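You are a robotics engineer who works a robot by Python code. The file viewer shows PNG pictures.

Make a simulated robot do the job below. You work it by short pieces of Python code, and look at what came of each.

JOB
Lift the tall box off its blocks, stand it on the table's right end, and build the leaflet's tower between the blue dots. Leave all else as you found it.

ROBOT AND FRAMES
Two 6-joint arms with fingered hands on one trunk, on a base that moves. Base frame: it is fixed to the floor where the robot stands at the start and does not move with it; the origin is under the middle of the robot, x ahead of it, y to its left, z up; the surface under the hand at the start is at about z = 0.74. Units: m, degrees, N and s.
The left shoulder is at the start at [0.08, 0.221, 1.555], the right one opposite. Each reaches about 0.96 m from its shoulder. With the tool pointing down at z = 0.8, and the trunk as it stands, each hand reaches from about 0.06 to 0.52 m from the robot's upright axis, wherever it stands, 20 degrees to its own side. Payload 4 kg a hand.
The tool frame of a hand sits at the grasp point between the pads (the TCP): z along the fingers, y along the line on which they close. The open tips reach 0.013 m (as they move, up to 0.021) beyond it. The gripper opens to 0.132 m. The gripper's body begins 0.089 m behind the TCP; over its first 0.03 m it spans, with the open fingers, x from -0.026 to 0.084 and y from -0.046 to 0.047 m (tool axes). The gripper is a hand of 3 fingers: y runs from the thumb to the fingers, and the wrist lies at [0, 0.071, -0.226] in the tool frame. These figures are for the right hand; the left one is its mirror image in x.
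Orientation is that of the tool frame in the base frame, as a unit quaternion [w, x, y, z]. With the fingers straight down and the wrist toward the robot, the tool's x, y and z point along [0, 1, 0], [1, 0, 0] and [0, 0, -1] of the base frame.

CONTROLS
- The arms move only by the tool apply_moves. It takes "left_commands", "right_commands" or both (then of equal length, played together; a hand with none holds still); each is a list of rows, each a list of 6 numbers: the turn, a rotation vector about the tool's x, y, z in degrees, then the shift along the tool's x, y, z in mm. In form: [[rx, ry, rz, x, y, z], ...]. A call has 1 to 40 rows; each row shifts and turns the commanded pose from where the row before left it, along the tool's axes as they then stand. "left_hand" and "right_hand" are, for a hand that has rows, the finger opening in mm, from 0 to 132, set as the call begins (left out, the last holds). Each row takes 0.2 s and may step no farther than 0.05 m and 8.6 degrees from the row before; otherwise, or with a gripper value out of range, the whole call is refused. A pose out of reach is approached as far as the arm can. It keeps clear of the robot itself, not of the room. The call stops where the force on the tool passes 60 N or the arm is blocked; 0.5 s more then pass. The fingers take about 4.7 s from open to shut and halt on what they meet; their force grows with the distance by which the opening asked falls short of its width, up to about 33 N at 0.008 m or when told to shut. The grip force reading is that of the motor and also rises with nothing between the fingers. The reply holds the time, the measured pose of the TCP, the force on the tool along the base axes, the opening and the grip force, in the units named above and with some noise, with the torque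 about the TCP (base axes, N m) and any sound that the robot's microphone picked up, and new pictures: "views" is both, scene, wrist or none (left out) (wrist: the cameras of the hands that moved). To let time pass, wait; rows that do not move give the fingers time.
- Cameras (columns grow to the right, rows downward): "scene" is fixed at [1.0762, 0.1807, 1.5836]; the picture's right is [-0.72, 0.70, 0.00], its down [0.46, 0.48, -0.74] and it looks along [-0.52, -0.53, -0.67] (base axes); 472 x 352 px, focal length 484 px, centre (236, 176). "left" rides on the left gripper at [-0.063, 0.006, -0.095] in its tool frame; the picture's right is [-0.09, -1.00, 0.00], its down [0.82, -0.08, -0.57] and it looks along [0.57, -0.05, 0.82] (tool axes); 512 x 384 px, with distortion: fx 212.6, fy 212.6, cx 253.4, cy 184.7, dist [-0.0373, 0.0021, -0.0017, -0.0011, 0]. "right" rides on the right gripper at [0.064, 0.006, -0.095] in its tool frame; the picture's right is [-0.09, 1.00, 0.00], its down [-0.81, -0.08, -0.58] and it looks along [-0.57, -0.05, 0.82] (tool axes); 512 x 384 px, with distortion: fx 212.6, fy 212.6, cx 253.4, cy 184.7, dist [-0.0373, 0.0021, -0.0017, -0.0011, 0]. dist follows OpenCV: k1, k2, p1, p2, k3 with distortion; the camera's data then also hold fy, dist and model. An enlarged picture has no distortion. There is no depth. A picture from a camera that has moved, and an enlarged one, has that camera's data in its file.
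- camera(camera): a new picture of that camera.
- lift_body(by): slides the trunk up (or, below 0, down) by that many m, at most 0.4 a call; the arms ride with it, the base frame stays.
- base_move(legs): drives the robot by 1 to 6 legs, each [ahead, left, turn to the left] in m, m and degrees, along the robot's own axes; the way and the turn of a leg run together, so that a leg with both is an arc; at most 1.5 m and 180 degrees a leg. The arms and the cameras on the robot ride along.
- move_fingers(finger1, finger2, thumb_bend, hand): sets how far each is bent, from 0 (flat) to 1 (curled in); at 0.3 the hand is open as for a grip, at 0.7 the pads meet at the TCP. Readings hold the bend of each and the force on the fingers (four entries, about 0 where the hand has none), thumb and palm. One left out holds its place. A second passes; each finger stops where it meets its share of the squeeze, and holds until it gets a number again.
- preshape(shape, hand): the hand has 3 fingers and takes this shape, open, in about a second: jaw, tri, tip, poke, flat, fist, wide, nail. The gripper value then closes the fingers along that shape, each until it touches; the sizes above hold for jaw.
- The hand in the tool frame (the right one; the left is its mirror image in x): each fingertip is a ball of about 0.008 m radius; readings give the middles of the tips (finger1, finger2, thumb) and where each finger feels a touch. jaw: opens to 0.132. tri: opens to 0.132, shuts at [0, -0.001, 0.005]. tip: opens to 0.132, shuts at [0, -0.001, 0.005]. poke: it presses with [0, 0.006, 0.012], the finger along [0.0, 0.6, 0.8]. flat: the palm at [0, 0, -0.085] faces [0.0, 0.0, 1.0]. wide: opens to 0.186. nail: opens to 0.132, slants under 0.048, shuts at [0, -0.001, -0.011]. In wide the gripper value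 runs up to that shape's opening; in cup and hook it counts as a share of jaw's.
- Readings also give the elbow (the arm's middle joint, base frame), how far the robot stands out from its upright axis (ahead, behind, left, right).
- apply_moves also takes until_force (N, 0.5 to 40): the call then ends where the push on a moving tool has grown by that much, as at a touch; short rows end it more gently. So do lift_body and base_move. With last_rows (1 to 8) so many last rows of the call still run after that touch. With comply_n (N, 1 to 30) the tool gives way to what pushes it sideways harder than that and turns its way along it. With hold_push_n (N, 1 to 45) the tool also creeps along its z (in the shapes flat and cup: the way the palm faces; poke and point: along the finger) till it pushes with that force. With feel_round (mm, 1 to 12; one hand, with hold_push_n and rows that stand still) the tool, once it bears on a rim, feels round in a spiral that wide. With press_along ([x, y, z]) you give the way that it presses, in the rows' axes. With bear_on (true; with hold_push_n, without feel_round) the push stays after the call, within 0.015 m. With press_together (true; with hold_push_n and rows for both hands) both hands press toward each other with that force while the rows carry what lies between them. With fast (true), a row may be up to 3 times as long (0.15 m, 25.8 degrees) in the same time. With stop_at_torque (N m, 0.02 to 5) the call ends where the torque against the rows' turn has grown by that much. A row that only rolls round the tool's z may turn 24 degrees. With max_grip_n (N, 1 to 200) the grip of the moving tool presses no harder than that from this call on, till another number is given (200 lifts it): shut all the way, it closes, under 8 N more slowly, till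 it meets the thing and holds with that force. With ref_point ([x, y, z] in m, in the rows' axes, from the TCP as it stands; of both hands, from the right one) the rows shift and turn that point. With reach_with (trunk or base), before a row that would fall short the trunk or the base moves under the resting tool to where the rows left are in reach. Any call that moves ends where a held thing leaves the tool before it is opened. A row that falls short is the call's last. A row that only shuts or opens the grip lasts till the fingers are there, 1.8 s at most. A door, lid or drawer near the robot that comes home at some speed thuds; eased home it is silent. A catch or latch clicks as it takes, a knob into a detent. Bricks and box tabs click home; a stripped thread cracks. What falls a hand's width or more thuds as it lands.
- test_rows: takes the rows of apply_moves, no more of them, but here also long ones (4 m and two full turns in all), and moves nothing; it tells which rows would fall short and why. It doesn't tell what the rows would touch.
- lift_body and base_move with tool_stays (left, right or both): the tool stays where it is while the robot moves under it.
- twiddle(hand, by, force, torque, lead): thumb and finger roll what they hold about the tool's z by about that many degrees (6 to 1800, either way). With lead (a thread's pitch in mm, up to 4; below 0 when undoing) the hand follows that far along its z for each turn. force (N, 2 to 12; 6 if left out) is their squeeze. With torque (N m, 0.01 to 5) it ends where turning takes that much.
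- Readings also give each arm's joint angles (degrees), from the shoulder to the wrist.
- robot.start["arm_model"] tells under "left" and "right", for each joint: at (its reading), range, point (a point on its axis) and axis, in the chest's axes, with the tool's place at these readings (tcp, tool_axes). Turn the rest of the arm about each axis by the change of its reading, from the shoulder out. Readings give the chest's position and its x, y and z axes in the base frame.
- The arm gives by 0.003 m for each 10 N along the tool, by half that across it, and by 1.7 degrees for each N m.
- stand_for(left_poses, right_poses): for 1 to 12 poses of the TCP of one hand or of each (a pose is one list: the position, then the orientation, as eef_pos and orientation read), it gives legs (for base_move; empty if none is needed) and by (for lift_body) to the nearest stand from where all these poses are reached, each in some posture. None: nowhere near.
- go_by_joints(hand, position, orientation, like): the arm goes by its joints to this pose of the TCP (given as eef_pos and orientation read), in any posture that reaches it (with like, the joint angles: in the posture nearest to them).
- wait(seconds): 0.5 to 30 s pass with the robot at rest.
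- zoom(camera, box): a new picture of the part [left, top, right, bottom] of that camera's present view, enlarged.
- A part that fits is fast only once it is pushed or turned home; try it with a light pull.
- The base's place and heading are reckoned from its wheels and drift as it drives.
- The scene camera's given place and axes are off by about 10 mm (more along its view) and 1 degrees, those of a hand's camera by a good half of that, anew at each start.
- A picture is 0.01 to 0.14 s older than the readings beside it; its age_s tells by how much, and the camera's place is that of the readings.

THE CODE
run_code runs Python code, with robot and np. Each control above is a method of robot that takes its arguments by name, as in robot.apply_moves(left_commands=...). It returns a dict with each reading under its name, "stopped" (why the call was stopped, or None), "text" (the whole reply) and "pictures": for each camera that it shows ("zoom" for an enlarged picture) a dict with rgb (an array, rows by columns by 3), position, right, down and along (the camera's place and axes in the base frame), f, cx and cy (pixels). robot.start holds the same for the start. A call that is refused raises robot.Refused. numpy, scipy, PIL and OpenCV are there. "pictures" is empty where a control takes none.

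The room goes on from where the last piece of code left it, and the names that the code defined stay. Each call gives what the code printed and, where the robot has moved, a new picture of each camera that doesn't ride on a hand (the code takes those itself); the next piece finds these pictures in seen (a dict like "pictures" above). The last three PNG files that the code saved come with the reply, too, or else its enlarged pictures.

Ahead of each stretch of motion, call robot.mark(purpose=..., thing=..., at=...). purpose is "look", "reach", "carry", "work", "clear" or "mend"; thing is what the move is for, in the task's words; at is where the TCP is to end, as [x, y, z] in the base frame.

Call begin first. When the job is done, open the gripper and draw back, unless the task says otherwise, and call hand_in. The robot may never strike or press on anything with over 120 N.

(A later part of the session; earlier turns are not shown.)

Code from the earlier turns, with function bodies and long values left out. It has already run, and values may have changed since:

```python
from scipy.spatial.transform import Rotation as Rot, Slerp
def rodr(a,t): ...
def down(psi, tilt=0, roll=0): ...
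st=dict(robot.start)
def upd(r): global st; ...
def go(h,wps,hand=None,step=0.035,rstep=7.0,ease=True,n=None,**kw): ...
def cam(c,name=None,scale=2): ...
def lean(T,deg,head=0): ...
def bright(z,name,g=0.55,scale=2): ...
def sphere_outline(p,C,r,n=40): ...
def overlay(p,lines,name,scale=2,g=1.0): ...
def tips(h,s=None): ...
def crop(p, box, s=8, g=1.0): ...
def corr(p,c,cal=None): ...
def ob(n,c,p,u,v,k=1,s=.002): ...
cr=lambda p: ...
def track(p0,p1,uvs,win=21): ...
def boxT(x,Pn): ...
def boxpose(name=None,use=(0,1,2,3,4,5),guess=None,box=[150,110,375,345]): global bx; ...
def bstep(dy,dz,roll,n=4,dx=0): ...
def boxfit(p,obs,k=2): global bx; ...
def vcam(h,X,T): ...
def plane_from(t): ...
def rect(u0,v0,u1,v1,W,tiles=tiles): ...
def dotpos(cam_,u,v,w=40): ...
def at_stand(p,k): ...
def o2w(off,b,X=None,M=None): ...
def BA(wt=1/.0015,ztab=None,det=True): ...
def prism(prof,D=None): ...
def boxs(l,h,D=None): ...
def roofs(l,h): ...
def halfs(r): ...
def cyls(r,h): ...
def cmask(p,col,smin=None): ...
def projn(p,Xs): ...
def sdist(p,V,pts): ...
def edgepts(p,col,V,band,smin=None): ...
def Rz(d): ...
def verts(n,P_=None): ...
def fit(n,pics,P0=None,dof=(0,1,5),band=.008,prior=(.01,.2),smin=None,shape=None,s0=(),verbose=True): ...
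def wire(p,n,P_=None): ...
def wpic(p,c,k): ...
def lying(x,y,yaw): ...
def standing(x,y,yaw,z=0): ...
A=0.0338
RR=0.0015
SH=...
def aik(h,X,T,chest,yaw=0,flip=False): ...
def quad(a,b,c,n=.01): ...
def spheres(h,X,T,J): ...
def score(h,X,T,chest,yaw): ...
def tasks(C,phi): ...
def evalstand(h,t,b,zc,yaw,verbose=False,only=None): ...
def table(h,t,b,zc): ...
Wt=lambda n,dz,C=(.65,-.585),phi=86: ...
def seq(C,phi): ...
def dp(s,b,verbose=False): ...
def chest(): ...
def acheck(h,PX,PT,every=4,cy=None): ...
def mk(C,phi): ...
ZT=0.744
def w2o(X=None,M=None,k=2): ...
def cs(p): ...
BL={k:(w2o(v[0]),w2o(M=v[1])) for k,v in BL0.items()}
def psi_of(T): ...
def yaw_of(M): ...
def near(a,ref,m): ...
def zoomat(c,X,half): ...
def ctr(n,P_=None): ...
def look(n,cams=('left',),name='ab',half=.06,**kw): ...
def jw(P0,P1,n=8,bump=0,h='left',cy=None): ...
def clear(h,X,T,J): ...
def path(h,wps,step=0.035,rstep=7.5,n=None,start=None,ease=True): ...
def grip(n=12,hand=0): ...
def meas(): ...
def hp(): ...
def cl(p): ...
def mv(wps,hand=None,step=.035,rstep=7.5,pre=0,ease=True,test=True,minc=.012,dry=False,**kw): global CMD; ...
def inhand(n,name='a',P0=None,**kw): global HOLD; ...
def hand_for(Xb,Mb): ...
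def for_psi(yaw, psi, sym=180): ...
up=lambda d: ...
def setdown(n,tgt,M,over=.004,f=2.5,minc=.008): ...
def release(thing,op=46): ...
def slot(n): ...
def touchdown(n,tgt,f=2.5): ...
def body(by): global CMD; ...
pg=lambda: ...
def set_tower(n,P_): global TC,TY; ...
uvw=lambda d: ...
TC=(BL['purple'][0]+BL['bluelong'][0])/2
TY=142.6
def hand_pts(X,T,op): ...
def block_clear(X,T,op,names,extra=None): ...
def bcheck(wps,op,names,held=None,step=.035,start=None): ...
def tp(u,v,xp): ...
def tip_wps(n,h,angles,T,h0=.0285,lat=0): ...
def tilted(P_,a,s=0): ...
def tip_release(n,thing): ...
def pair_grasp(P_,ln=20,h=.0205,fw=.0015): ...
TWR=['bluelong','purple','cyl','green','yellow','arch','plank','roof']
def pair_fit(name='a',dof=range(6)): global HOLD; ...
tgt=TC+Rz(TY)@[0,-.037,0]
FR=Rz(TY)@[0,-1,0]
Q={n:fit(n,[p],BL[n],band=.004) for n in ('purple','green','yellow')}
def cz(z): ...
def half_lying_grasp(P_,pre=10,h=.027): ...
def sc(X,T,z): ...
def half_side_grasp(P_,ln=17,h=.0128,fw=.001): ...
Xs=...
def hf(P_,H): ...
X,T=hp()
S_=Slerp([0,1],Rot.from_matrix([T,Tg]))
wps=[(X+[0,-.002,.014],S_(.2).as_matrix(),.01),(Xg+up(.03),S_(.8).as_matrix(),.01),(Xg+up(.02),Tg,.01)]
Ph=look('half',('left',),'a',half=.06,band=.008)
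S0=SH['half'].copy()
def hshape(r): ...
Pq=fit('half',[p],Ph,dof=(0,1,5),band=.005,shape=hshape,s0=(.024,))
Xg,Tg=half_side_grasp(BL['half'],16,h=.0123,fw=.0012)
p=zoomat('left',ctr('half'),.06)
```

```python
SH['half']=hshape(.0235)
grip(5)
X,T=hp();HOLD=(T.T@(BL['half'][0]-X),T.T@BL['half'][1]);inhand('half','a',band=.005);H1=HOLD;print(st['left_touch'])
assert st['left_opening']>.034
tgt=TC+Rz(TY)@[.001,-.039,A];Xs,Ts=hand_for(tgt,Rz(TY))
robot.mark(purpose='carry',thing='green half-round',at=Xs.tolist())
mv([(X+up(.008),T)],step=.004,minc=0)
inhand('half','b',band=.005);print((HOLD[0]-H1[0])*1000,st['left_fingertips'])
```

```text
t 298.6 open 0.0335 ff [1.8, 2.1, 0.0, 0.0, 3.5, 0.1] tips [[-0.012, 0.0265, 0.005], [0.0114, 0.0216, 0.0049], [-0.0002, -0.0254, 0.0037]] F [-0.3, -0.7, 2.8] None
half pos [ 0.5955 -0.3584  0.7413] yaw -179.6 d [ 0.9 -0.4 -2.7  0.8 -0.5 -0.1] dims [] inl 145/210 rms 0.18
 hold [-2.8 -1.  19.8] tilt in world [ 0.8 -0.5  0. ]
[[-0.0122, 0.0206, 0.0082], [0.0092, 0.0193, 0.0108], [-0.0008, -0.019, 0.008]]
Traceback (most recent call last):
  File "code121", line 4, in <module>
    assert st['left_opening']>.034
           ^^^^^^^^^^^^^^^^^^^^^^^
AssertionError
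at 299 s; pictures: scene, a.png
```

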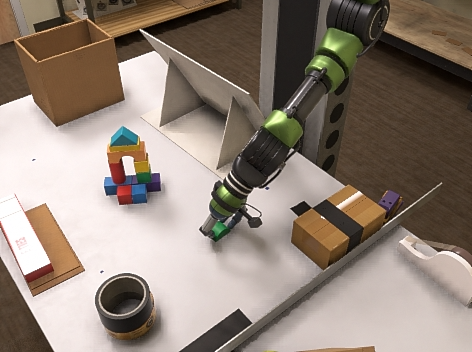

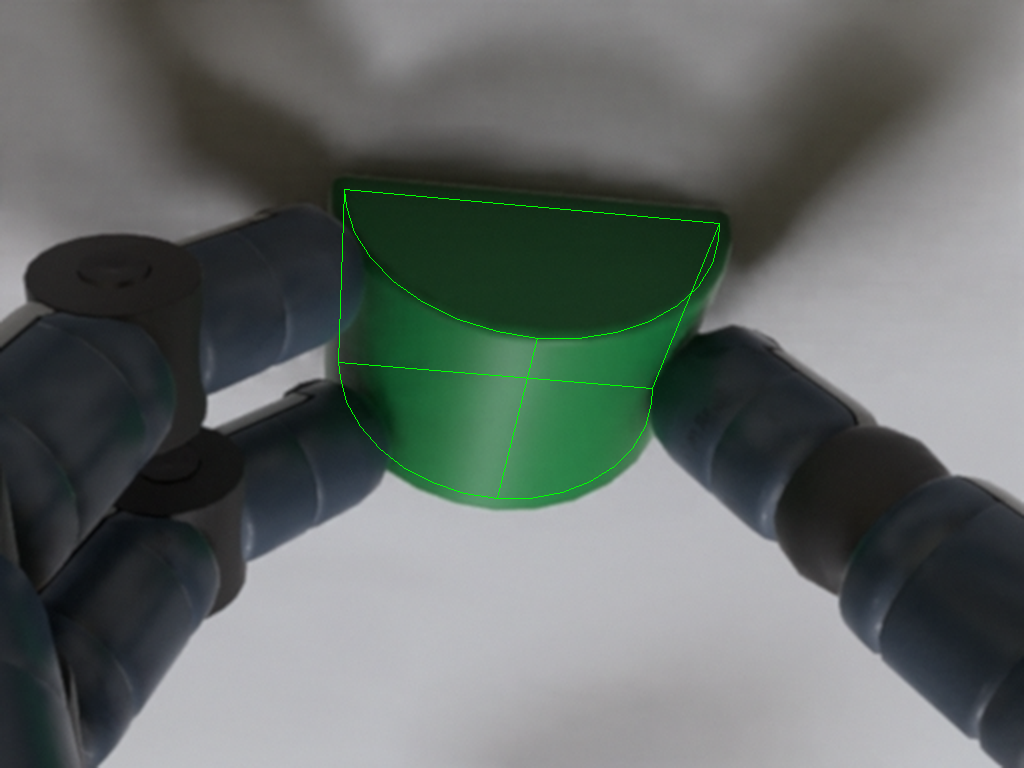

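```python
X,T=hp();Pn=(np.r_[BL['half'][0][:2],ZT],Rz(yaw_of(BL['half'][1])))
ax=Pn[1][:,1];T2=min((rodr(ax,np.radians(s*3.3))@T for s in (1,-1)),key=lambda M:(M@[0,-.03,.004])[2])
print([((T2@t)[2]*1000).round(1) for t in ([-.012,.03,.005],[.012,.027,.005],[0,-.029,.0037])])
robot.mark(purpose='mend',thing='green half-round',at=(X-up(.005)).tolist())
upd(robot.apply_moves(left_commands=[[0]*6],left_hand=53))
mv([(X-up(.002),T2)],step=.002,rstep=2,ease=False,minc=0)
mv([(X-up(.011),T2)],step=.001,ease=False,test=False,until_force=2.5)
X3,T3=hp();tips=np.array(st['left_fingertips']);print('tip heights over ZT',((X3+tips@T3.T)[:,2]-ZT)*1000,st['left_touch'])
p=zoomat('scene',ctr('half'),.06);overlay(p,[],'b')
p=zoomat('left',ctr('half'),.06);Pz=fit('half',[p],BL['half'],dof=(0,1,2,5),band=.005);overlay(p,wire(p,'half',Pz),'a')
```

```text
[np.float64(-6.4), np.float64(0.1), np.float64(-5.2)]
rows 2 min margin 10 reach 125 clear 73 (parcel) max dq 2
t 300.8 at [ 0.5944 -0.3556  0.7591] err [ 1.1 -0.5  0.1] [ 0.2  0.  -0. ] F [-0.6, -0.5, -0.1] open 0.0525 ff [0.0, 0.1, 0.1, 0.0, 0.0, 0.0] q7 162.2 chest z 1.5292 None
t 302.2 at [ 0.5944 -0.3556  0.7583] err [-0.1  1.1  8.2] [ 0.2 -0.2 -0. ] F [0.1, -1.2, 2.3] open 0.0518 ff [0.0, 0.1, 0.0, 0.0, 2.4, 0.1] q7 161.6 chest z 1.5292 stopped in row 4 (left hand): the force on the tool changed by as much as was asked; the commanded pose now lies on the row's line, as far along as the tool got
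tip heights over ZT [ 8.1237 14.7849  7.944 ] [None, None, [-0.0047, -0.0372, 0.0139]]
half pos [ 0.5954 -0.3597  0.7437] yaw -179.2 d [-0.1 -1.3  2.4  0.4] dims [] inl 193/204 rms 0.15
at 302 s; pictures: scene, b.png, a.png
```

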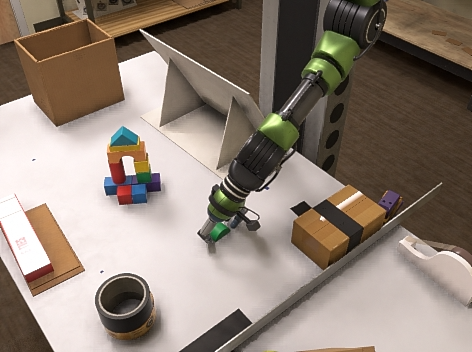

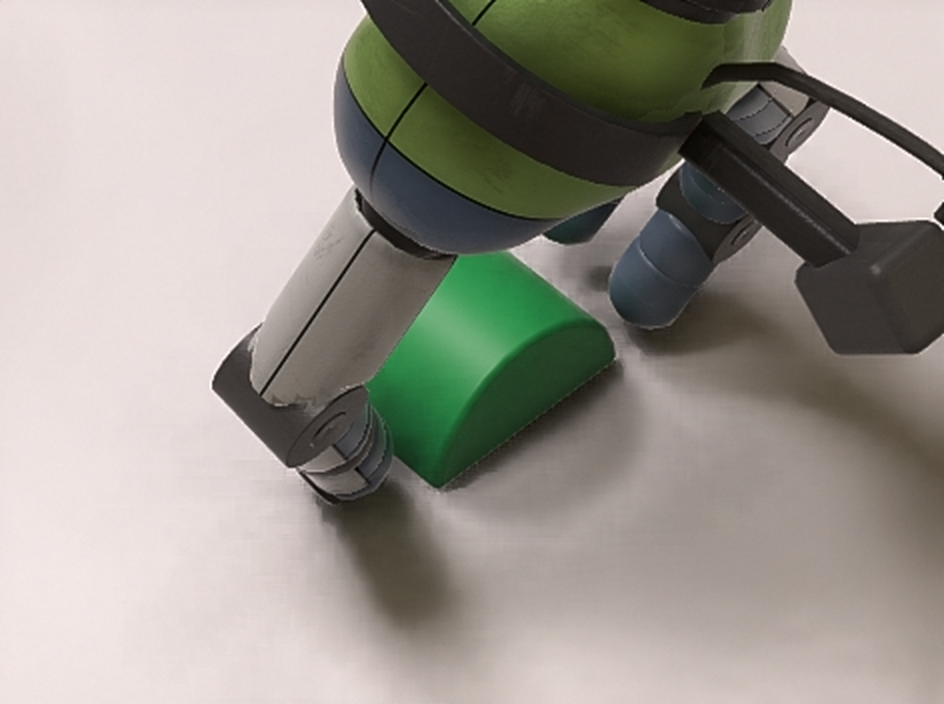

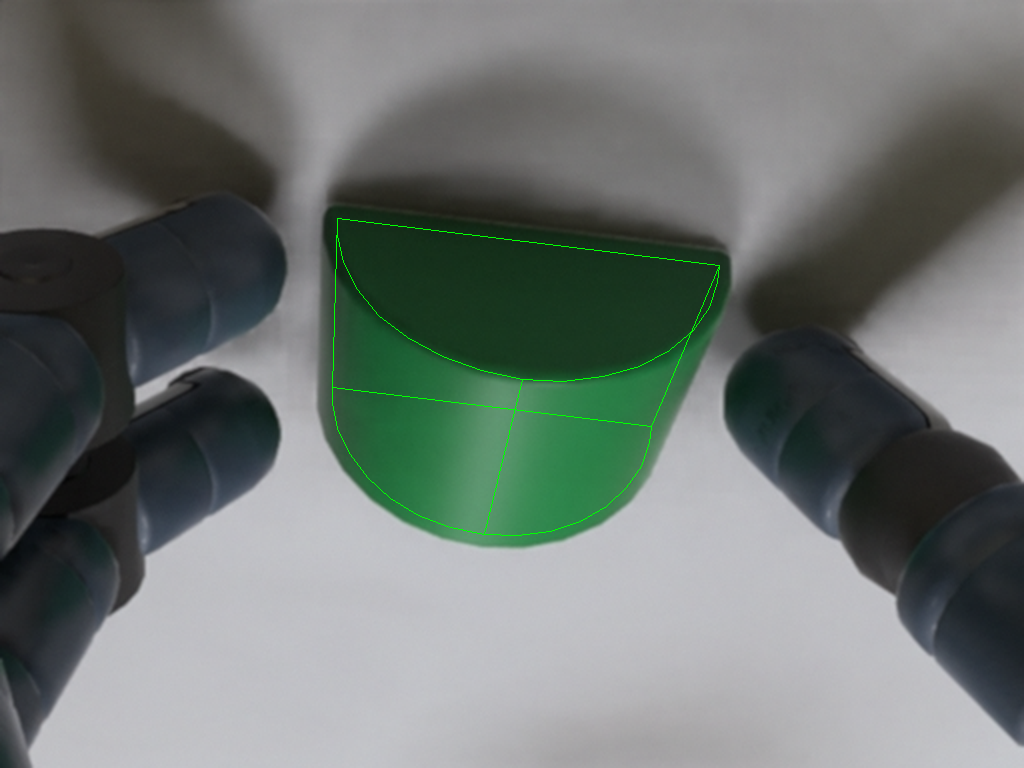

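```python
X,T=hp();d=np.array([.0003,-.0007,.0006])
upd(robot.apply_moves(left_commands=[[0,0,0]+(T.T@d*1000).tolist()],left_hand=0,max_grip_n=5));CMD=(X+d,T)
if st['left_finger forces'][4]<2.5: grip(5)
print(st['t'],st['left_opening'],st['left_finger forces'],st['left_fingertips'],st['left_touch'],st['left_contact_force'])
X,T=hp();HOLD=(T.T@(Pz[0]-X),T.T@Pz[1]);inhand('half','a',band=.005);H1=HOLD
```

```text
303.6 0.0384 [3.0, 1.9, 0.0, 0.0, 4.8, 0.1] [[-0.0123, 0.0281, 0.0053], [0.0116, 0.0256, 0.0047], [-0.0006, -0.0278, 0.0038]] [[-0.0117, 0.0221, 0.0072], [0.0113, 0.0204, 0.008], [-0.0012, -0.0206, 0.0056]] [0.0, -0.1, 1.5]
half pos [ 0.595  -0.3595  0.7444] yaw 179.8 d [-0.4  0.1  0.7  0.5  0.2 -1. ] dims [] inl 160/216 rms 0.18
 hold [-0.9 -1.1 14.8] tilt in world [ 1.3 -0.3  0. ]
at 304 s; pictures: scene, a.png
```

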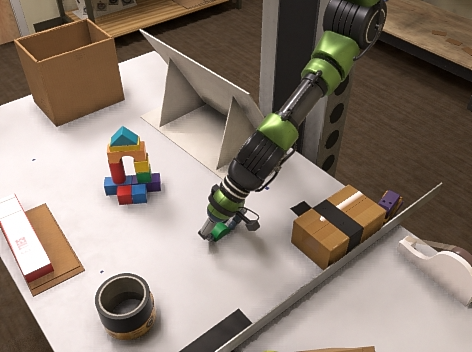

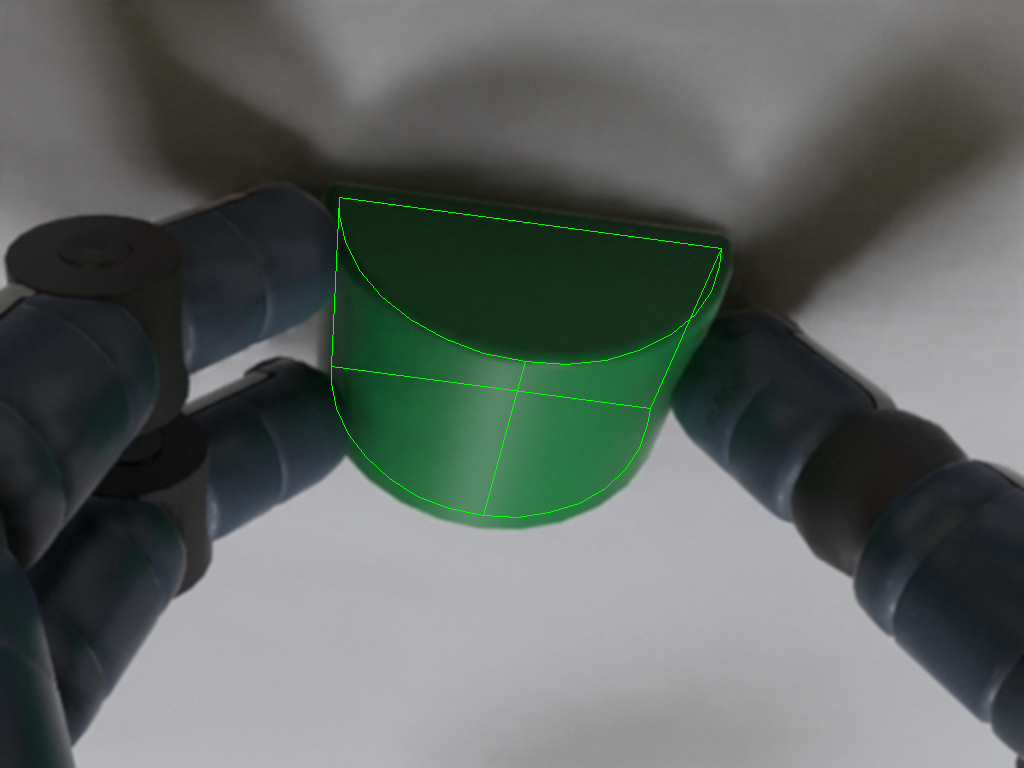

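```python
X,T=hp();Z_PICK=X[2];T_PICK=T;HOLDP=(H1[0],T.T@Rz(yaw_of(BL['half'][1])))
tgt=TC+Rz(TY)@[.001,-.039,A];Xs,Ts=hand_for(tgt,Rz(TY))
robot.mark(purpose='carry',thing='green half-round',at=Xs.tolist())
mv([(X+up(.007),T)],step=.004,minc=0)
inhand('half','a',band=.005);print((HOLD[0]-H1[0])*1000,st['left_fingertips'],st['left_touch']);H2=HOLD
upd(robot.wait(seconds=1.0));inhand('half','b',band=.005);print(st['t'],(HOLD[0]-H2[0])*1000,st['left_opening'],st['left_finger forces'],st['left_fingertips'],st['left_touch'])
```

```text
rows 4 min margin 8 reach 125 clear 73 (parcel) max dq 1
t 305.0 at [ 0.5947 -0.3563  0.7659] err [ 0.5 -0.6 -0.2] [ 0.2 -0.1  0. ] F [-0.3, 0.0, 3.7] open 0.0311 ff [1.9, 1.1, 0.0, 0.0, 3.4, 0.0] q7 163.5 chest z 1.5292 None
half pos [ 0.5954 -0.357   0.7476] yaw 178.6 d [ 0.2  2.4 -3.7  0.2 -0.8 -1.1] dims [] inl 62/129 rms 0.34
 hold [-4.3 -1.7 17.6] tilt in world [ 1.5 -1.1  0. ]
[-3.3919 -0.6672  2.8897] [[-0.012, 0.024, 0.0044], [0.0123, 0.0221, 0.0051], [0.0001, -0.0227, 0.0035]] [[-0.0128, 0.0192, 0.0073], [0.0079, 0.0189, 0.0117], [-0.0019, -0.0181, 0.008]]
half pos [ 0.5942 -0.3581  0.7445] yaw 176.5 d [-1.5 -1.4 -3.2  1.3 -1.3 -2.1] dims [] inl 144/190 rms 0.29
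 hold [-4.2 -0.7 21. ] tilt in world [ 2.8 -2.6  0. ]
306.0 [0.1498 0.9889 3.3974] 0.0302 [2.2, 1.2, 0.0, 0.1, 3.3, 0.0] [[-0.0118, 0.0226, 0.0048], [0.0122, 0.0206, 0.0042], [0.0, -0.0218, 0.0027]] [[-0.0113, 0.0193, 0.0084], [0.0071, 0.0207, 0.0133], [-0.0012, -0.0165, 0.0093]]
at 306 s; pictures: scene, a.png, b.png
```

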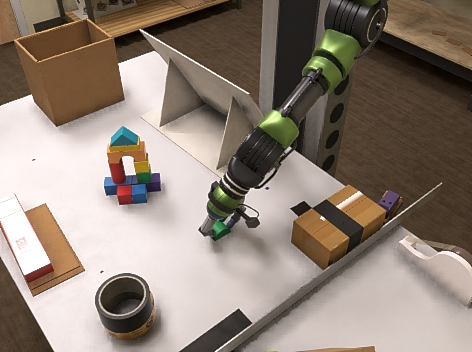

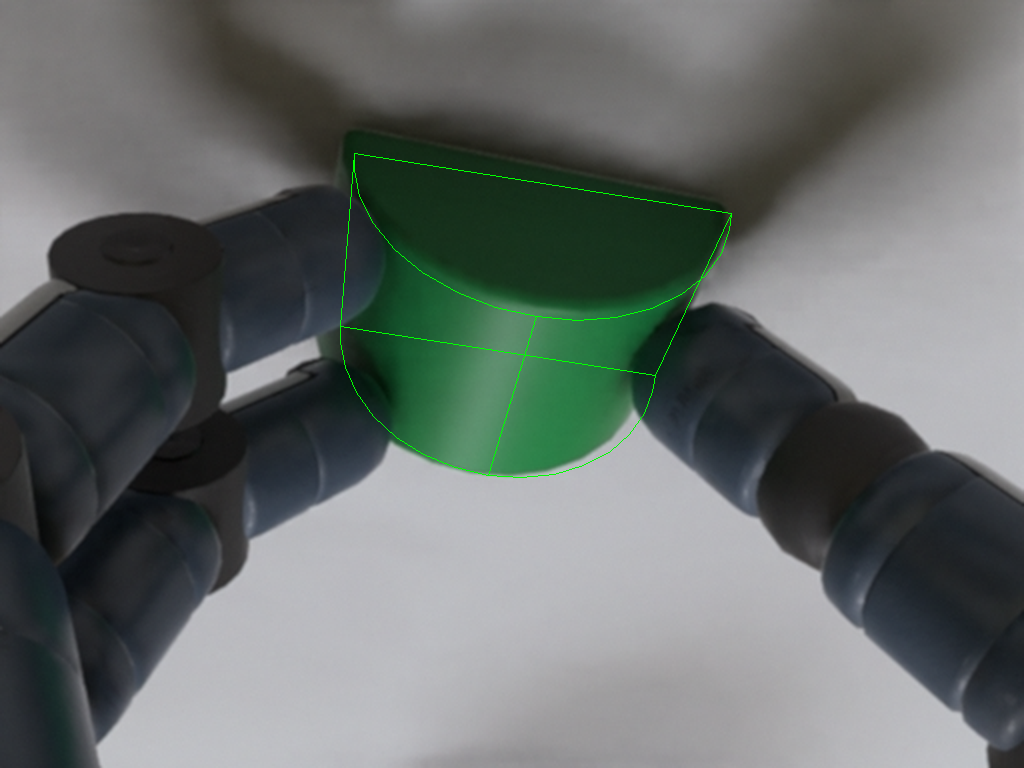

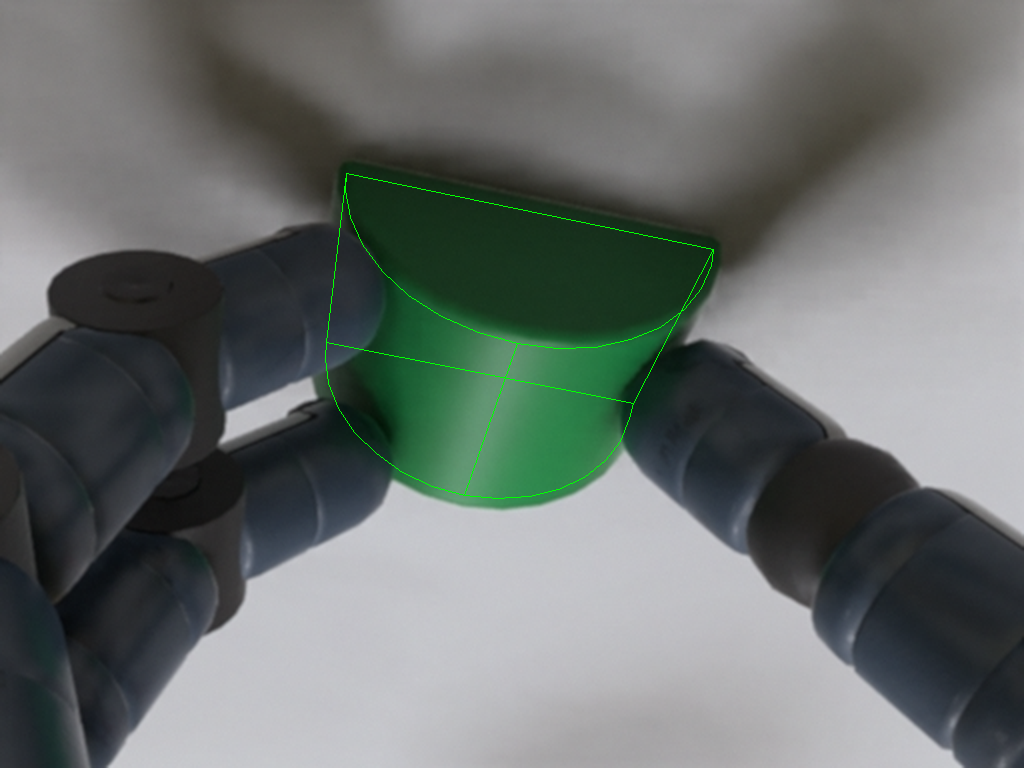

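```python
print(st['left_mean force'])
def half_flat_grasp(P_,h=.0115):
    T=down(yaw_of(P_[1])-90);return P_[0]+up(h+.005),T
for u_,v_ in ((0,-.092),(0,-.097),(.02,-.097),(.04,-.097)):
    Pq=(TC+Rz(TY)@[u_,v_,A],Rz(TY));Xq,Tq=half_flat_grasp(Pq)
    print(u_,v_,Xq,sc(Xq,Tq,1.53),block_clear(Xq,Tq,48,TWR),'|',sc(*pair_grasp((Pq[0]-up(A),Pq[1])),1.53))
print(sc(*half_flat_grasp(standing(.594,-.358,177)),1.53))
BLs=BL['half'];BL['half']=(TC+Rz(TY)@[0,-.037,A],Rz(TY))
for h in (.0205,.018): print('pair grip vs half on top',block_clear(*pair_grasp((TC+Rz(TY)@[0,-.037,0],Rz(TY)),h=h),64,['half']))
BL['half']=BLs
```

```text
[0.0, -0.23, 3.54]
0 -0.092 [ 0.705  -0.5423  0.7943] s 1.4 q [-20.  24.  40.  39. -80.  61.] mg 35 rs 21 c 99 rolls (10.7, 'yellow', 22) | s 1.5 q [-16.  15.  47.  50. -38. 133.] mg 39 rs 33 c 46 rolls
0 -0.097 [ 0.7081 -0.5383  0.7943] s 1.3 q [-20.  25.  39.  39. -81.  61.] mg 34 rs 20 c 94 rolls (15.7, 'yellow', 22) | s 1.4 q [-16.  15.  47.  50. -38. 132.] mg 40 rs 32 c 42 rolls
0.02 -0.097 [ 0.6922 -0.5262  0.7943] s 2.2 q [-19.  20.  47.  38. -83.  62.] mg 32 rs 33 c 92 rolls (15.9, 'yellow', 22) | s 1.3 q [-15.  11.  52.  49. -40. 133.] mg 39 rs 44 c 39 rolls
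0.04 -0.097 [ 0.6763 -0.514   0.7943] s 2.9 q [-18.  16.  53.  38. -85.  63.] mg 30 rs 46 c 86 stand (16.2, 'yellow', 22) | s 1.4 q [-14.   8.  57.  48. -42. 133.] mg 39 rs 54 c 42 rolls
s 3.1 q [  5.  -6.  74.  41. -78.  70.] mg 37 rs 102 c 92 stand
pair grip vs half on top (5.2, 'half', 18)
pair grip vs half on top (5.9, 'half', 18)
at 306 s; pictures: none, as the robot has not moved
```

```python
X,T=hp();PP=(np.r_[(BL['red'][0]+BL['blue'][0])[:2]/2,ZT],Rz(TY));print(uvw(PP[0]-TC))
Xg,Tg=pair_grasp(PP,h=.0175,fw=.0015);print(Xg)
robot.mark(purpose='mend',thing='green half-round',at=X.tolist())
upd(robot.apply_moves(left_commands=[[0]*6],left_hand=40))
S_=Slerp([0,1],Rot.from_matrix([T,Tg]))
wps=[(X+up(.018),T,.012),(X+[.02,-.035,.04],S_(.2).as_matrix(),.025),(Xg+FR*.06+[-.015,0,.03],Tg,.03),(Xg+FR*.033+up(.012),Tg,.012)]
bcheck(wps,80,TWR+['red','blue']);bcheck(wps,50,TWR+['red','blue']);bcheck(wps,42,['half'])
robot.mark(purpose='mend',thing='red cube and blue cube',at=Xg.tolist())
mv(wps,hand=82)
p=zoomat('left',ctr('pair',PP),.06);Pr=fit('red',[p],BL['red'],band=.004);Pb=fit('blue',[p],BL['blue'],band=.004);Pg=fit('green',[p],Q['green'],band=.004)
print(uvw(Pr[0]-TC),uvw(Pb[0]-TC),uvw(Pg[0]-TC));overlay(p,wire(p,'red',Pr)+wire(p,'blue',Pb)+wire(p,'green',Pg),'a')
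BL['half']=standing(.5945,-.3605,177);Ps=look('half',('scene',),'b',band=.008)
```

```text
[  1. -39.   0.]
[ 0.674  -0.5813  0.7662]
block clearance [102, 102, 102, 101, 96, 90, 85, 80, 69, 48, 25, 15, 9, 7, 6] (6.2, 'blue', 9)
block clearance [108, 108, 108, 107, 101, 95, 88, 77, 58, 33, 21, 12, 4, 0, -2] (-1.7, 'blue', 9)
block clearance [1, 3, 8, 17, 23, 24, 28, 39, 50, 68, 85, 94, 98, 102, 103] (0.7, 'half', 18)
rows 14 min margin 6 reach 46 clear 49 (rolls) max dq 7
t 311.1 at [ 0.6954 -0.5553  0.7775] err [ 2.7 -0.4 -1.5] [ 0.1 -0.   0. ] F [-0.3, 0.1, 0.5] open 0.0813 ff [0.1, 0.0, 0.1, 0.0, 0.0, 0.1] q7 138.7 chest z 1.5296 None
red pos [ 0.6873 -0.5946  0.744 ] yaw 143.6 d [ 1.9 -0.4  0.8] dims [] inl 163/204 rms 0.30
blue pos [ 0.66   -0.5747  0.744 ] yaw 143.0 d [ 1.3 -1.2  0.2] dims [] inl 198/227 rms 0.19
green pos [ 0.6263 -0.5939  0.7778] yaw -40.7 d [ 0.4  0.9 -1.8] dims [] inl 100/105 rms 0.24
[-17.6 -39.7   0. ] [ 16.1 -38.9   0. ] [31.2 -3.2 33.8]
half pos [ 0.5919 -0.3616  0.744 ] yaw 173.8 d [-2.6 -1.1 -3.2] dims [] inl 107/110 rms 0.25
at 311 s; pictures: scene, a.png, b.png
```

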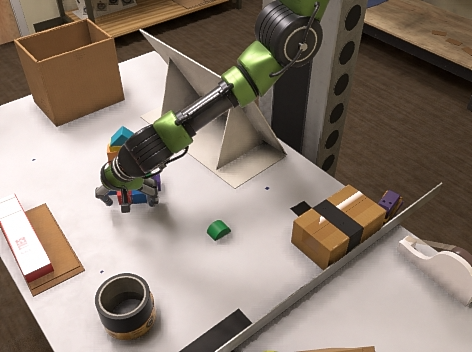

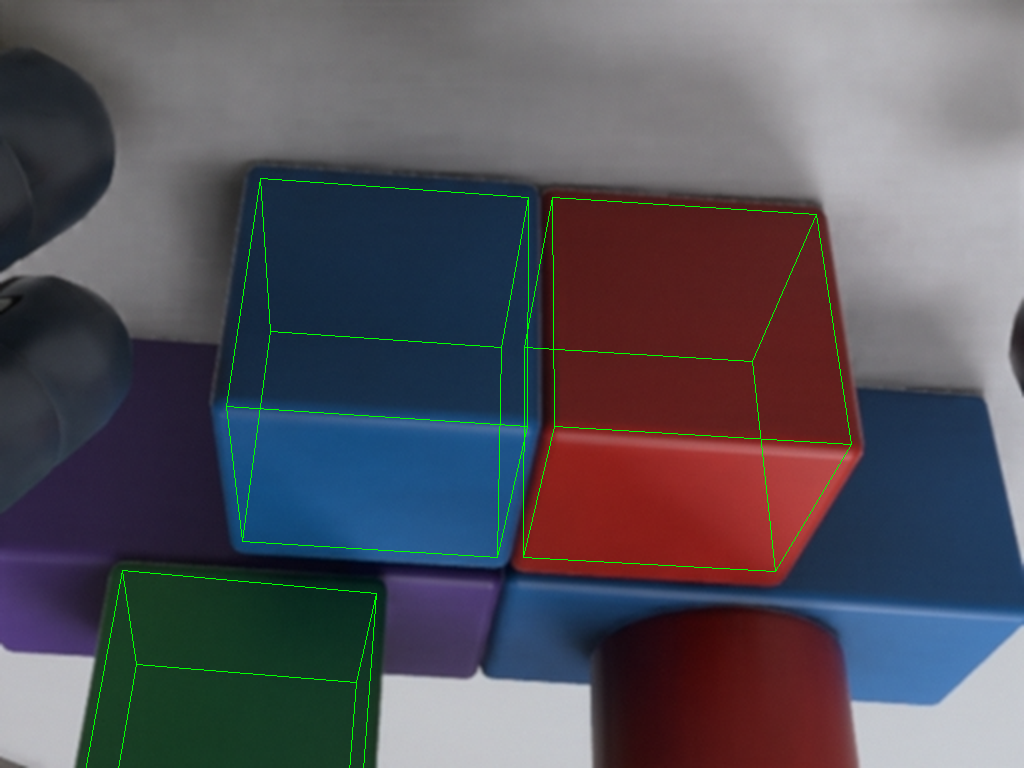

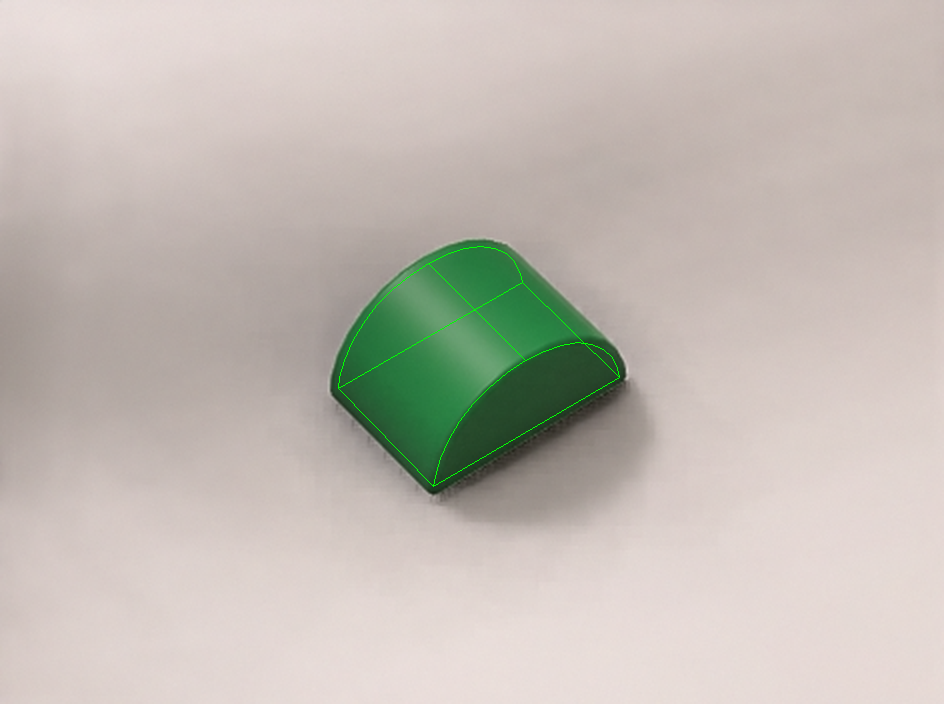

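```python
BL['half']=(Ps[0]+[0,.002,0],Ps[1])
PP=(TC+Rz(TY)@[-.0004,-.0392,0],Rz(TY));Xg,Tg=pair_grasp(PP,h=.0175,fw=.002)
robot.mark(purpose='mend',thing='red cube and blue cube',at=Xg.tolist())
mv([(Xg+FR*.012+up(.002),Tg,.009),(Xg,Tg,.005)])
grip(8)
X,T=hp();HOLD=(T.T@(PP[0]-X),T.T@PP[1]);pair_fit('a',dof=(0,1,5));assert st['left_opening']>.061
X_HOME=X.copy();H_HOME=HOLD
robot.mark(purpose='mend',thing='red cube and blue cube',at=(X+FR*.06).tolist())
mv([(X+FR*.06,T)],step=.012)
pair_fit('b',dof=(0,1,5))
release('red cube and blue cube',79)
p=zoomat('scene',TC+FR*.05+up(.05),.12);overlay(p,[],'c')
```

```text
rows 8 min margin 31 reach 40 clear 51 (stand) max dq 1
t 313.0 at [ 0.6755 -0.5816  0.7662] err [0.2 0.1 0.1] [ 0.1 -0.1  0.1] F [-0.1, 0.7, -0.4] open 0.0813 ff [0.0, 0.0, 0.1, 0.0, 0.0, 0.0] q7 141.2 chest z 1.5296 None
t 318.1 open 0.0635 ff [4.4, 3.5, 0.0, 0.0, 7.9, 0.0] tips [[-0.0123, 0.0397, 0.0052], [0.0122, 0.0408, 0.0054], [0.0002, -0.0403, 0.0044]] F [0.1, 0.1, -0.2] None
red pos [ 0.6875 -0.5935  0.744 ] yaw 142.7 d [0.7 1.2 0.1] dims [] inl 123/238 rms 0.27
blue pos [ 0.6606 -0.5743  0.744 ] yaw 143.2 d [ 0.7 -0.   0.6] dims [] inl 195/252 rms 0.34
 hold [-5.  -0.2 21.8] tilt [ 0. -0.  0.] moved 1.0
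rows 7 min margin 31 reach 30 clear 39 (rolls) max dq 2
t 320.4 at [ 0.712  -0.5339  0.7662] err [ 1.5 -0.8  0.6] [ 0.1 -0.   0. ] F [0.7, 0.8, -0.3] open 0.0635 ff [4.4, 3.5, 0.0, 0.0, 7.8, 0.0] q7 131.0 chest z 1.5296 None
red pos [ 0.7242 -0.5459  0.744 ] yaw 142.9 d [0.3 0.5 0. ] dims [] inl 121/214 rms 0.26
blue pos [ 0.697  -0.5265  0.744 ] yaw 143.1 d [-0.  -0.5  0.1] dims [] inl 163/231 rms 0.28
 hold [-5.1 -0.3 21.8] tilt [ 0. -0.  0.] moved 0.1
t 322.0 open 0.0775 [0.0, 0.0, 0.0, 0.1, 0.1, 0.0] None
at 322 s; pictures: scene, a.png, b.png, c.png
```

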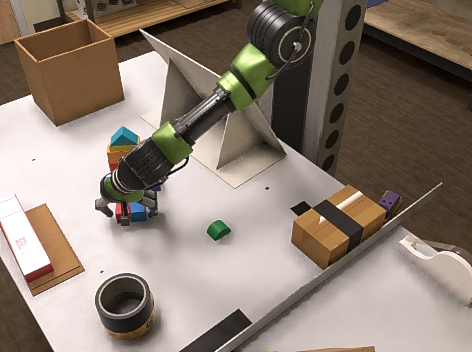

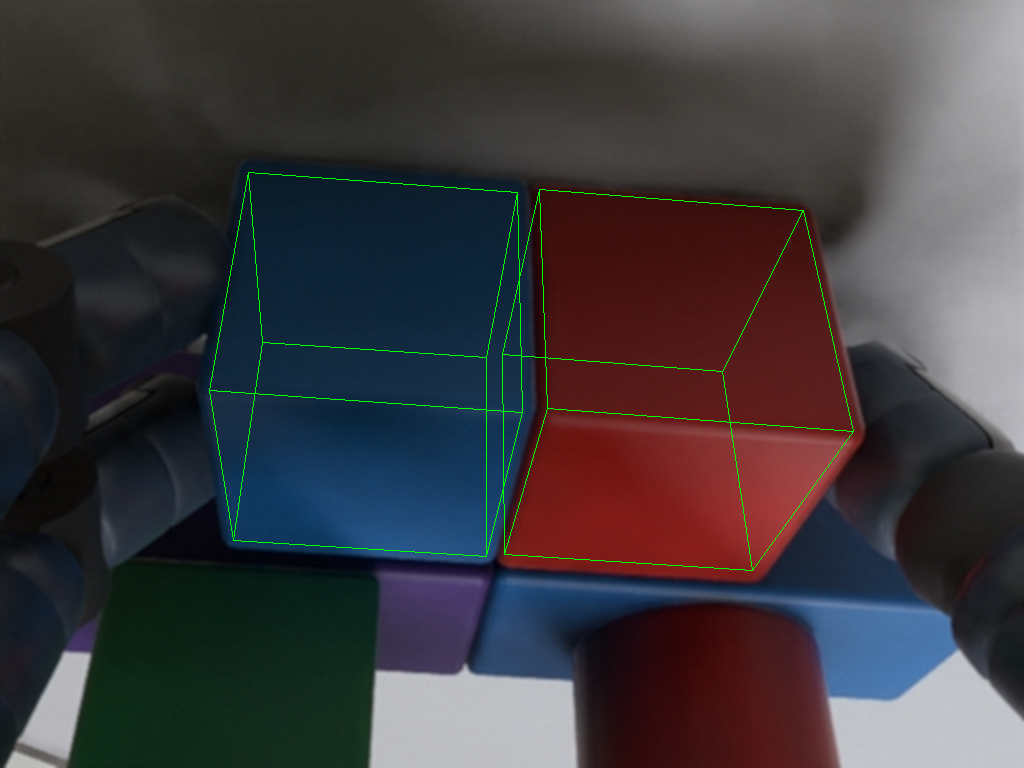

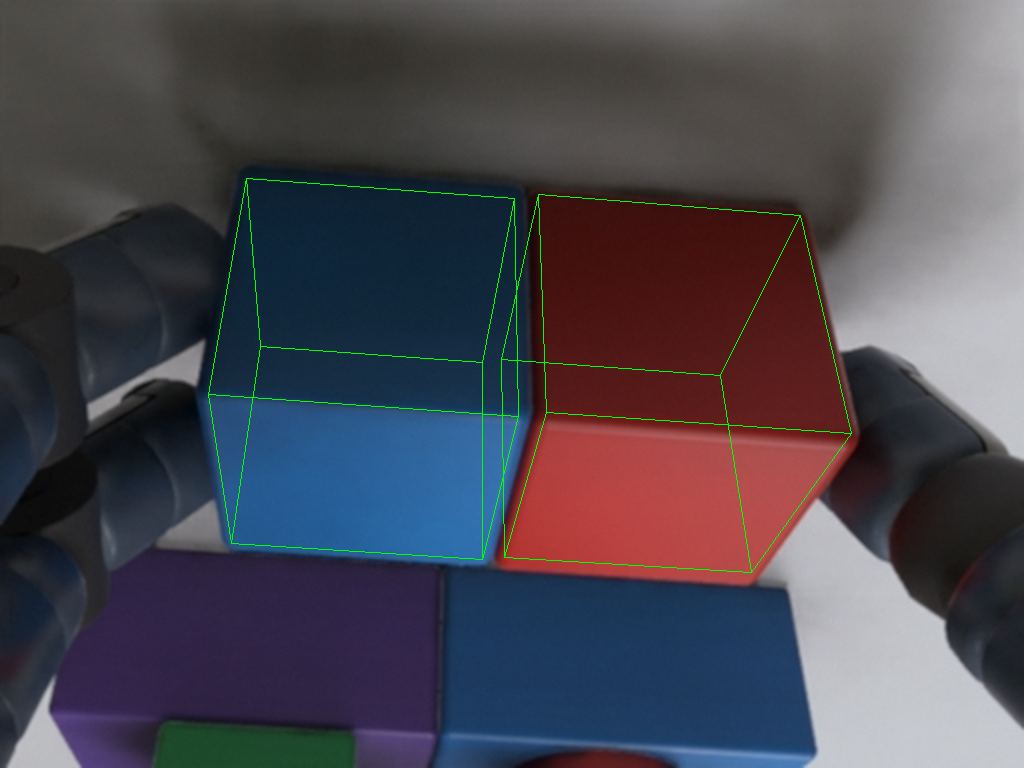

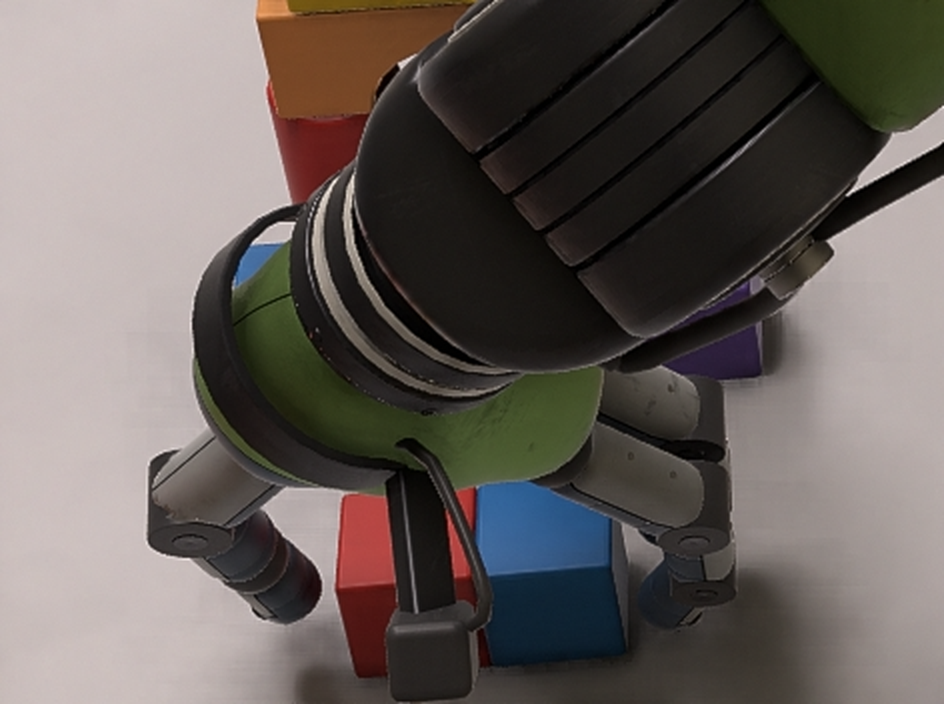

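```python
X,T=hp();X_OUT,T_OUT=X.copy(),T.copy();P_OUT=BL['pair']
Xg,Tg=half_flat_grasp(BL['half'],h=.0115);S_=Slerp([0,1],Rot.from_matrix([T,Tg]))
wps=[(X+FR*.014+up(.018),T,.012),(X+FR*.035+up(.04)+[-.006,.004,0],S_(.05).as_matrix(),.02),(Xg+[.03,-.04,.05],S_(.85).as_matrix(),.03),(Xg+up(.03),Tg,.018)]
bcheck(wps,77,TWR+['red','blue']);bcheck(wps,77,['half'])
robot.mark(purpose='reach',thing='green half-round',at=Xg.tolist())
mv(wps)
Ph=look('half',('left',),'a',band=.006)
p=zoomat('scene',TC+FR*.05+up(.06),.13)
Sr=fit('red',[p],(BL['red'][0]-FR*.002,BL['red'][1]),band=.004);Sb=fit('blue',[p],(BL['blue'][0]-FR*.002,BL['blue'][1]),band=.004);print(uvw(Sr[0]-TC),uvw(Sb[0]-TC))
overlay(p,wire(p,'red',Sr)+wire(p,'blue',Sb),'c')
```

```text
block clearance [4, 4, 4, 4, 8, 17, 19, 20, 21, 21, 35, 59, 74, 86, 88, 89, 90] (3.6, 'red', 18)
block clearance [82, 84, 82, 82, 87, 89, 83, 74, 61, 49, 39, 33, 31, 26, 19, 18, 21] (17.5, 'half', 9)
rows 16 min margin 31 reach 30 clear 29 (rolls) max dq 7
t 325.7 at [ 0.5917 -0.3598  0.7904] err [-0.4 -0.5 -0.3] [ 0.   0.  -0.1] F [-0.6, 0.7, -0.5] open 0.0776 ff [0.1, 0.1, 0.0, 0.0, 0.1, 0.0] q7 70.6 chest z 1.5287 None
half pos [ 0.5933 -0.362   0.744 ] yaw 175.2 d [ 1.3 -2.4  1.3] dims [] inl 208/208 rms 0.23
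red pos [ 0.7213 -0.5486  0.744 ] yaw 143.5 d [-1.7 -1.1  0.6] dims [] inl 72/92 rms 0.21
blue pos [ 0.6946 -0.5278  0.744 ] yaw 143.5 d [-1.2  0.3  0.4] dims [] inl 48/88 rms 0.22
[-16.7 -96.9   0. ] [ 17.1 -97.2   0. ]
at 326 s; pictures: scene, a.png, c.png
```

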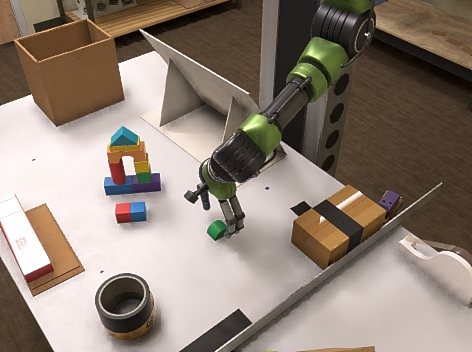

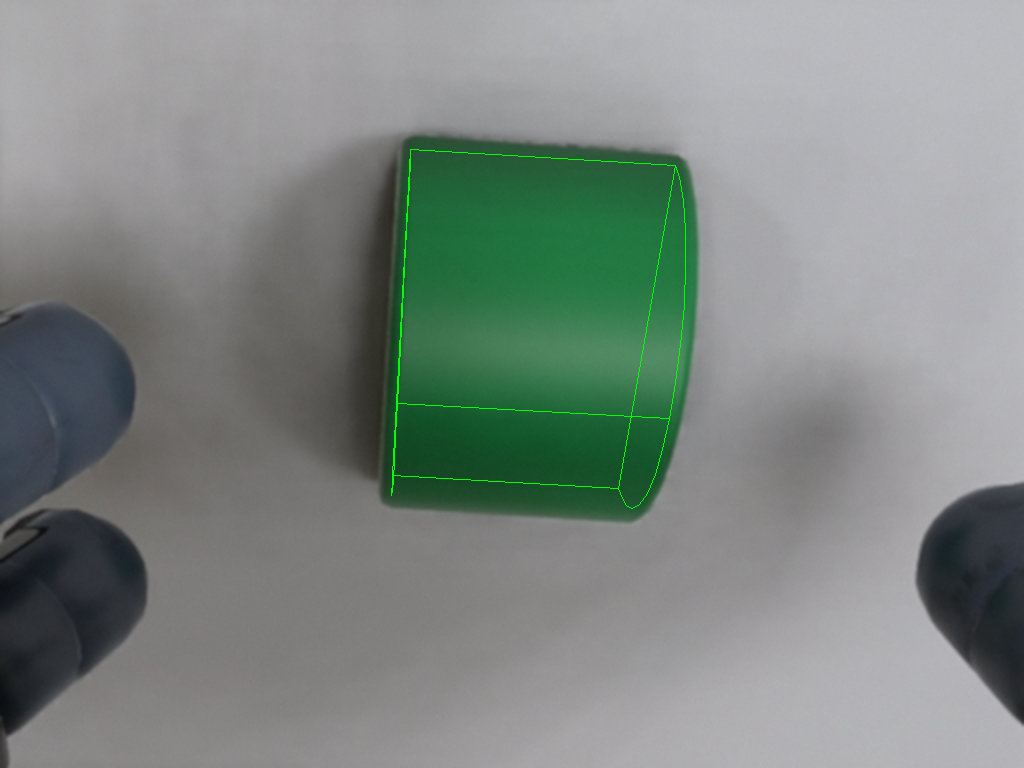

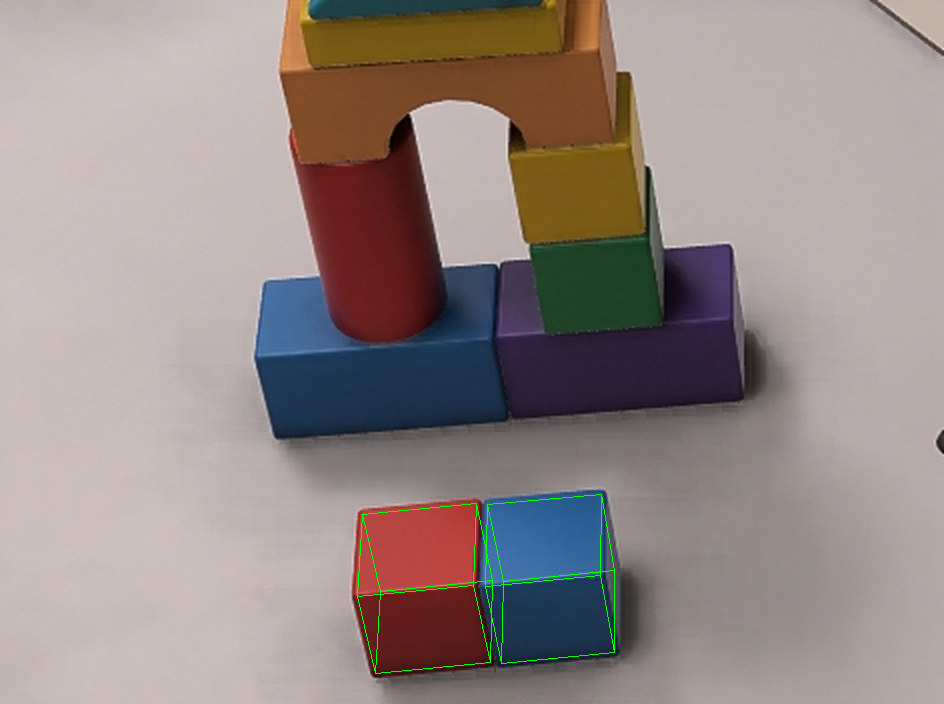

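```python
BL['half']=(Ph[0]+[0,.0007,0],Ph[1]);Xg,Tg=half_flat_grasp(BL['half'],h=.011)
robot.mark(purpose='reach',thing='green half-round',at=Xg.tolist())
mv([(Xg+up(.016),Tg),(Xg,Tg)],step=.007,hand=46,minc=0)
grip(8)
X,T=hp();HOLD=(T.T@(BL['half'][0]-X),T.T@BL['half'][1]);inhand('half','a',band=.005);H1=HOLD;Z_PICK=X[2];print(st['left_touch'])
assert .028<st['left_opening']<.034
tgt=P_OUT[0]+up(A);Xs,Ts=hand_for(tgt,Rz(143.2));S_=Slerp([0,1],Rot.from_matrix([T,Ts]))
wps=[(X+up(.012),T,.008),(X+[.025,-.03,.05],S_(.2).as_matrix(),.02),(Xs+up(.026)+[-.012,.03,0],Ts,.028),(Xs+up(.015),Ts,.012)]
bcheck(wps,34,TWR,'half');bcheck(wps,34,['red','blue'],'half')
robot.mark(purpose='carry',thing='green half-round',at=Xs.tolist())
mv(wps)
inhand('half',None,band=.004)
p=zoomat('left',tgt,.06);Pr=fit('red',[p],BL['red'],band=.004);print(uvw(Pr[0]-TC),uvw(BL['half'][0]-TC));overlay(p,wire(p,'red',Pr)+wire(p,'half',BL['half']),'b')
p=zoomat('scene',tgt,.07);Sh=fit('half',[p],(BL['half'][0]-FR*.002,BL['half'][1]),band=.004);print(uvw(Sh[0]-TC));overlay(p,wire(p,'half',Sh),'c')
```

```text
rows 7 min margin 31 reach 102 clear 91 (stand) max dq 2
t 327.6 at [ 0.5933 -0.3613  0.76  ] err [ 1.2 -1.  -0.5] [ 0.   0.2 -0. ] F [-0.4, 0.2, -0.2] open 0.0444 ff [0.0, 0.0, 0.0, 0.1, 0.0, 0.1] q7 68.6 chest z 1.5287 None
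t 328.9 open 0.0299 ff [3.7, 3.6, 0.0, 0.0, 7.4, 0.0] tips [[-0.0124, 0.0244, 0.0049], [0.012, 0.024, 0.0048], [0.0003, -0.0217, 0.0045]] F [1.3, 0.7, 0.2] None
half pos [ 0.5926 -0.3606  0.7447] yaw 174.8 d [-0.5  0.7  0.7 -0.   0.8 -0.3] dims [] inl 188/202 rms 0.25
 hold [ 0.7  0.6 15.3] tilt in world [ 0.   0.8 -0. ]
[[-0.011, 0.018, 0.005], [0.0117, 0.0176, 0.0055], [-0.0007, -0.0163, 0.0038]]
block clearance [96, 96, 96, 95, 92, 88, 82, 72, 64, 56, 47, 37, 32, 27, 23, 20] (20.5, 'yellow', 22)
block clearance [88, 88, 88, 84, 99, 102, 85, 65, 40, 24, 26, 26, 25, 21, 18, 15] (15.0, 'blue', 33)
rows 15 min margin 26 reach 32 clear 73 (rolls) max dq 6
t 332.4 at [ 0.7112 -0.5372  0.808 ] err [ 1.2 -0.4 -0.2] [ 0.  -0.3  0.2] F [0.7, -0.6, -0.5] open 0.0298 ff [4.0, 3.8, 0.0, 0.0, 7.9, 0.1] q7 63.7 chest z 1.5293 None
half pos [ 0.7109 -0.5364  0.7923] yaw 142.9 d [-0.4  0.  -0.5 -0.1 -0.3 -0.4] dims [] inl 195/205 rms 0.20
 hold [ 1.   0.5 15.8] tilt in world [-0.1 -0.4  0. ]
red pos [ 0.7218 -0.5492  0.744 ] yaw 142.9 d [-2.4 -3.3  0. ] dims [] inl 61/71 rms 0.16
[-17.5 -96.7   0. ] [  -1.  -100.3   48.3]
half pos [ 0.7099 -0.5348  0.7923] yaw 143.4 d [0.2 3.1 0.5] dims [] inl 51/69 rms 0.20
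[   0.7 -100.9   48.3]
at 332 s; pictures: scene, a.png, b.png, c.png
```

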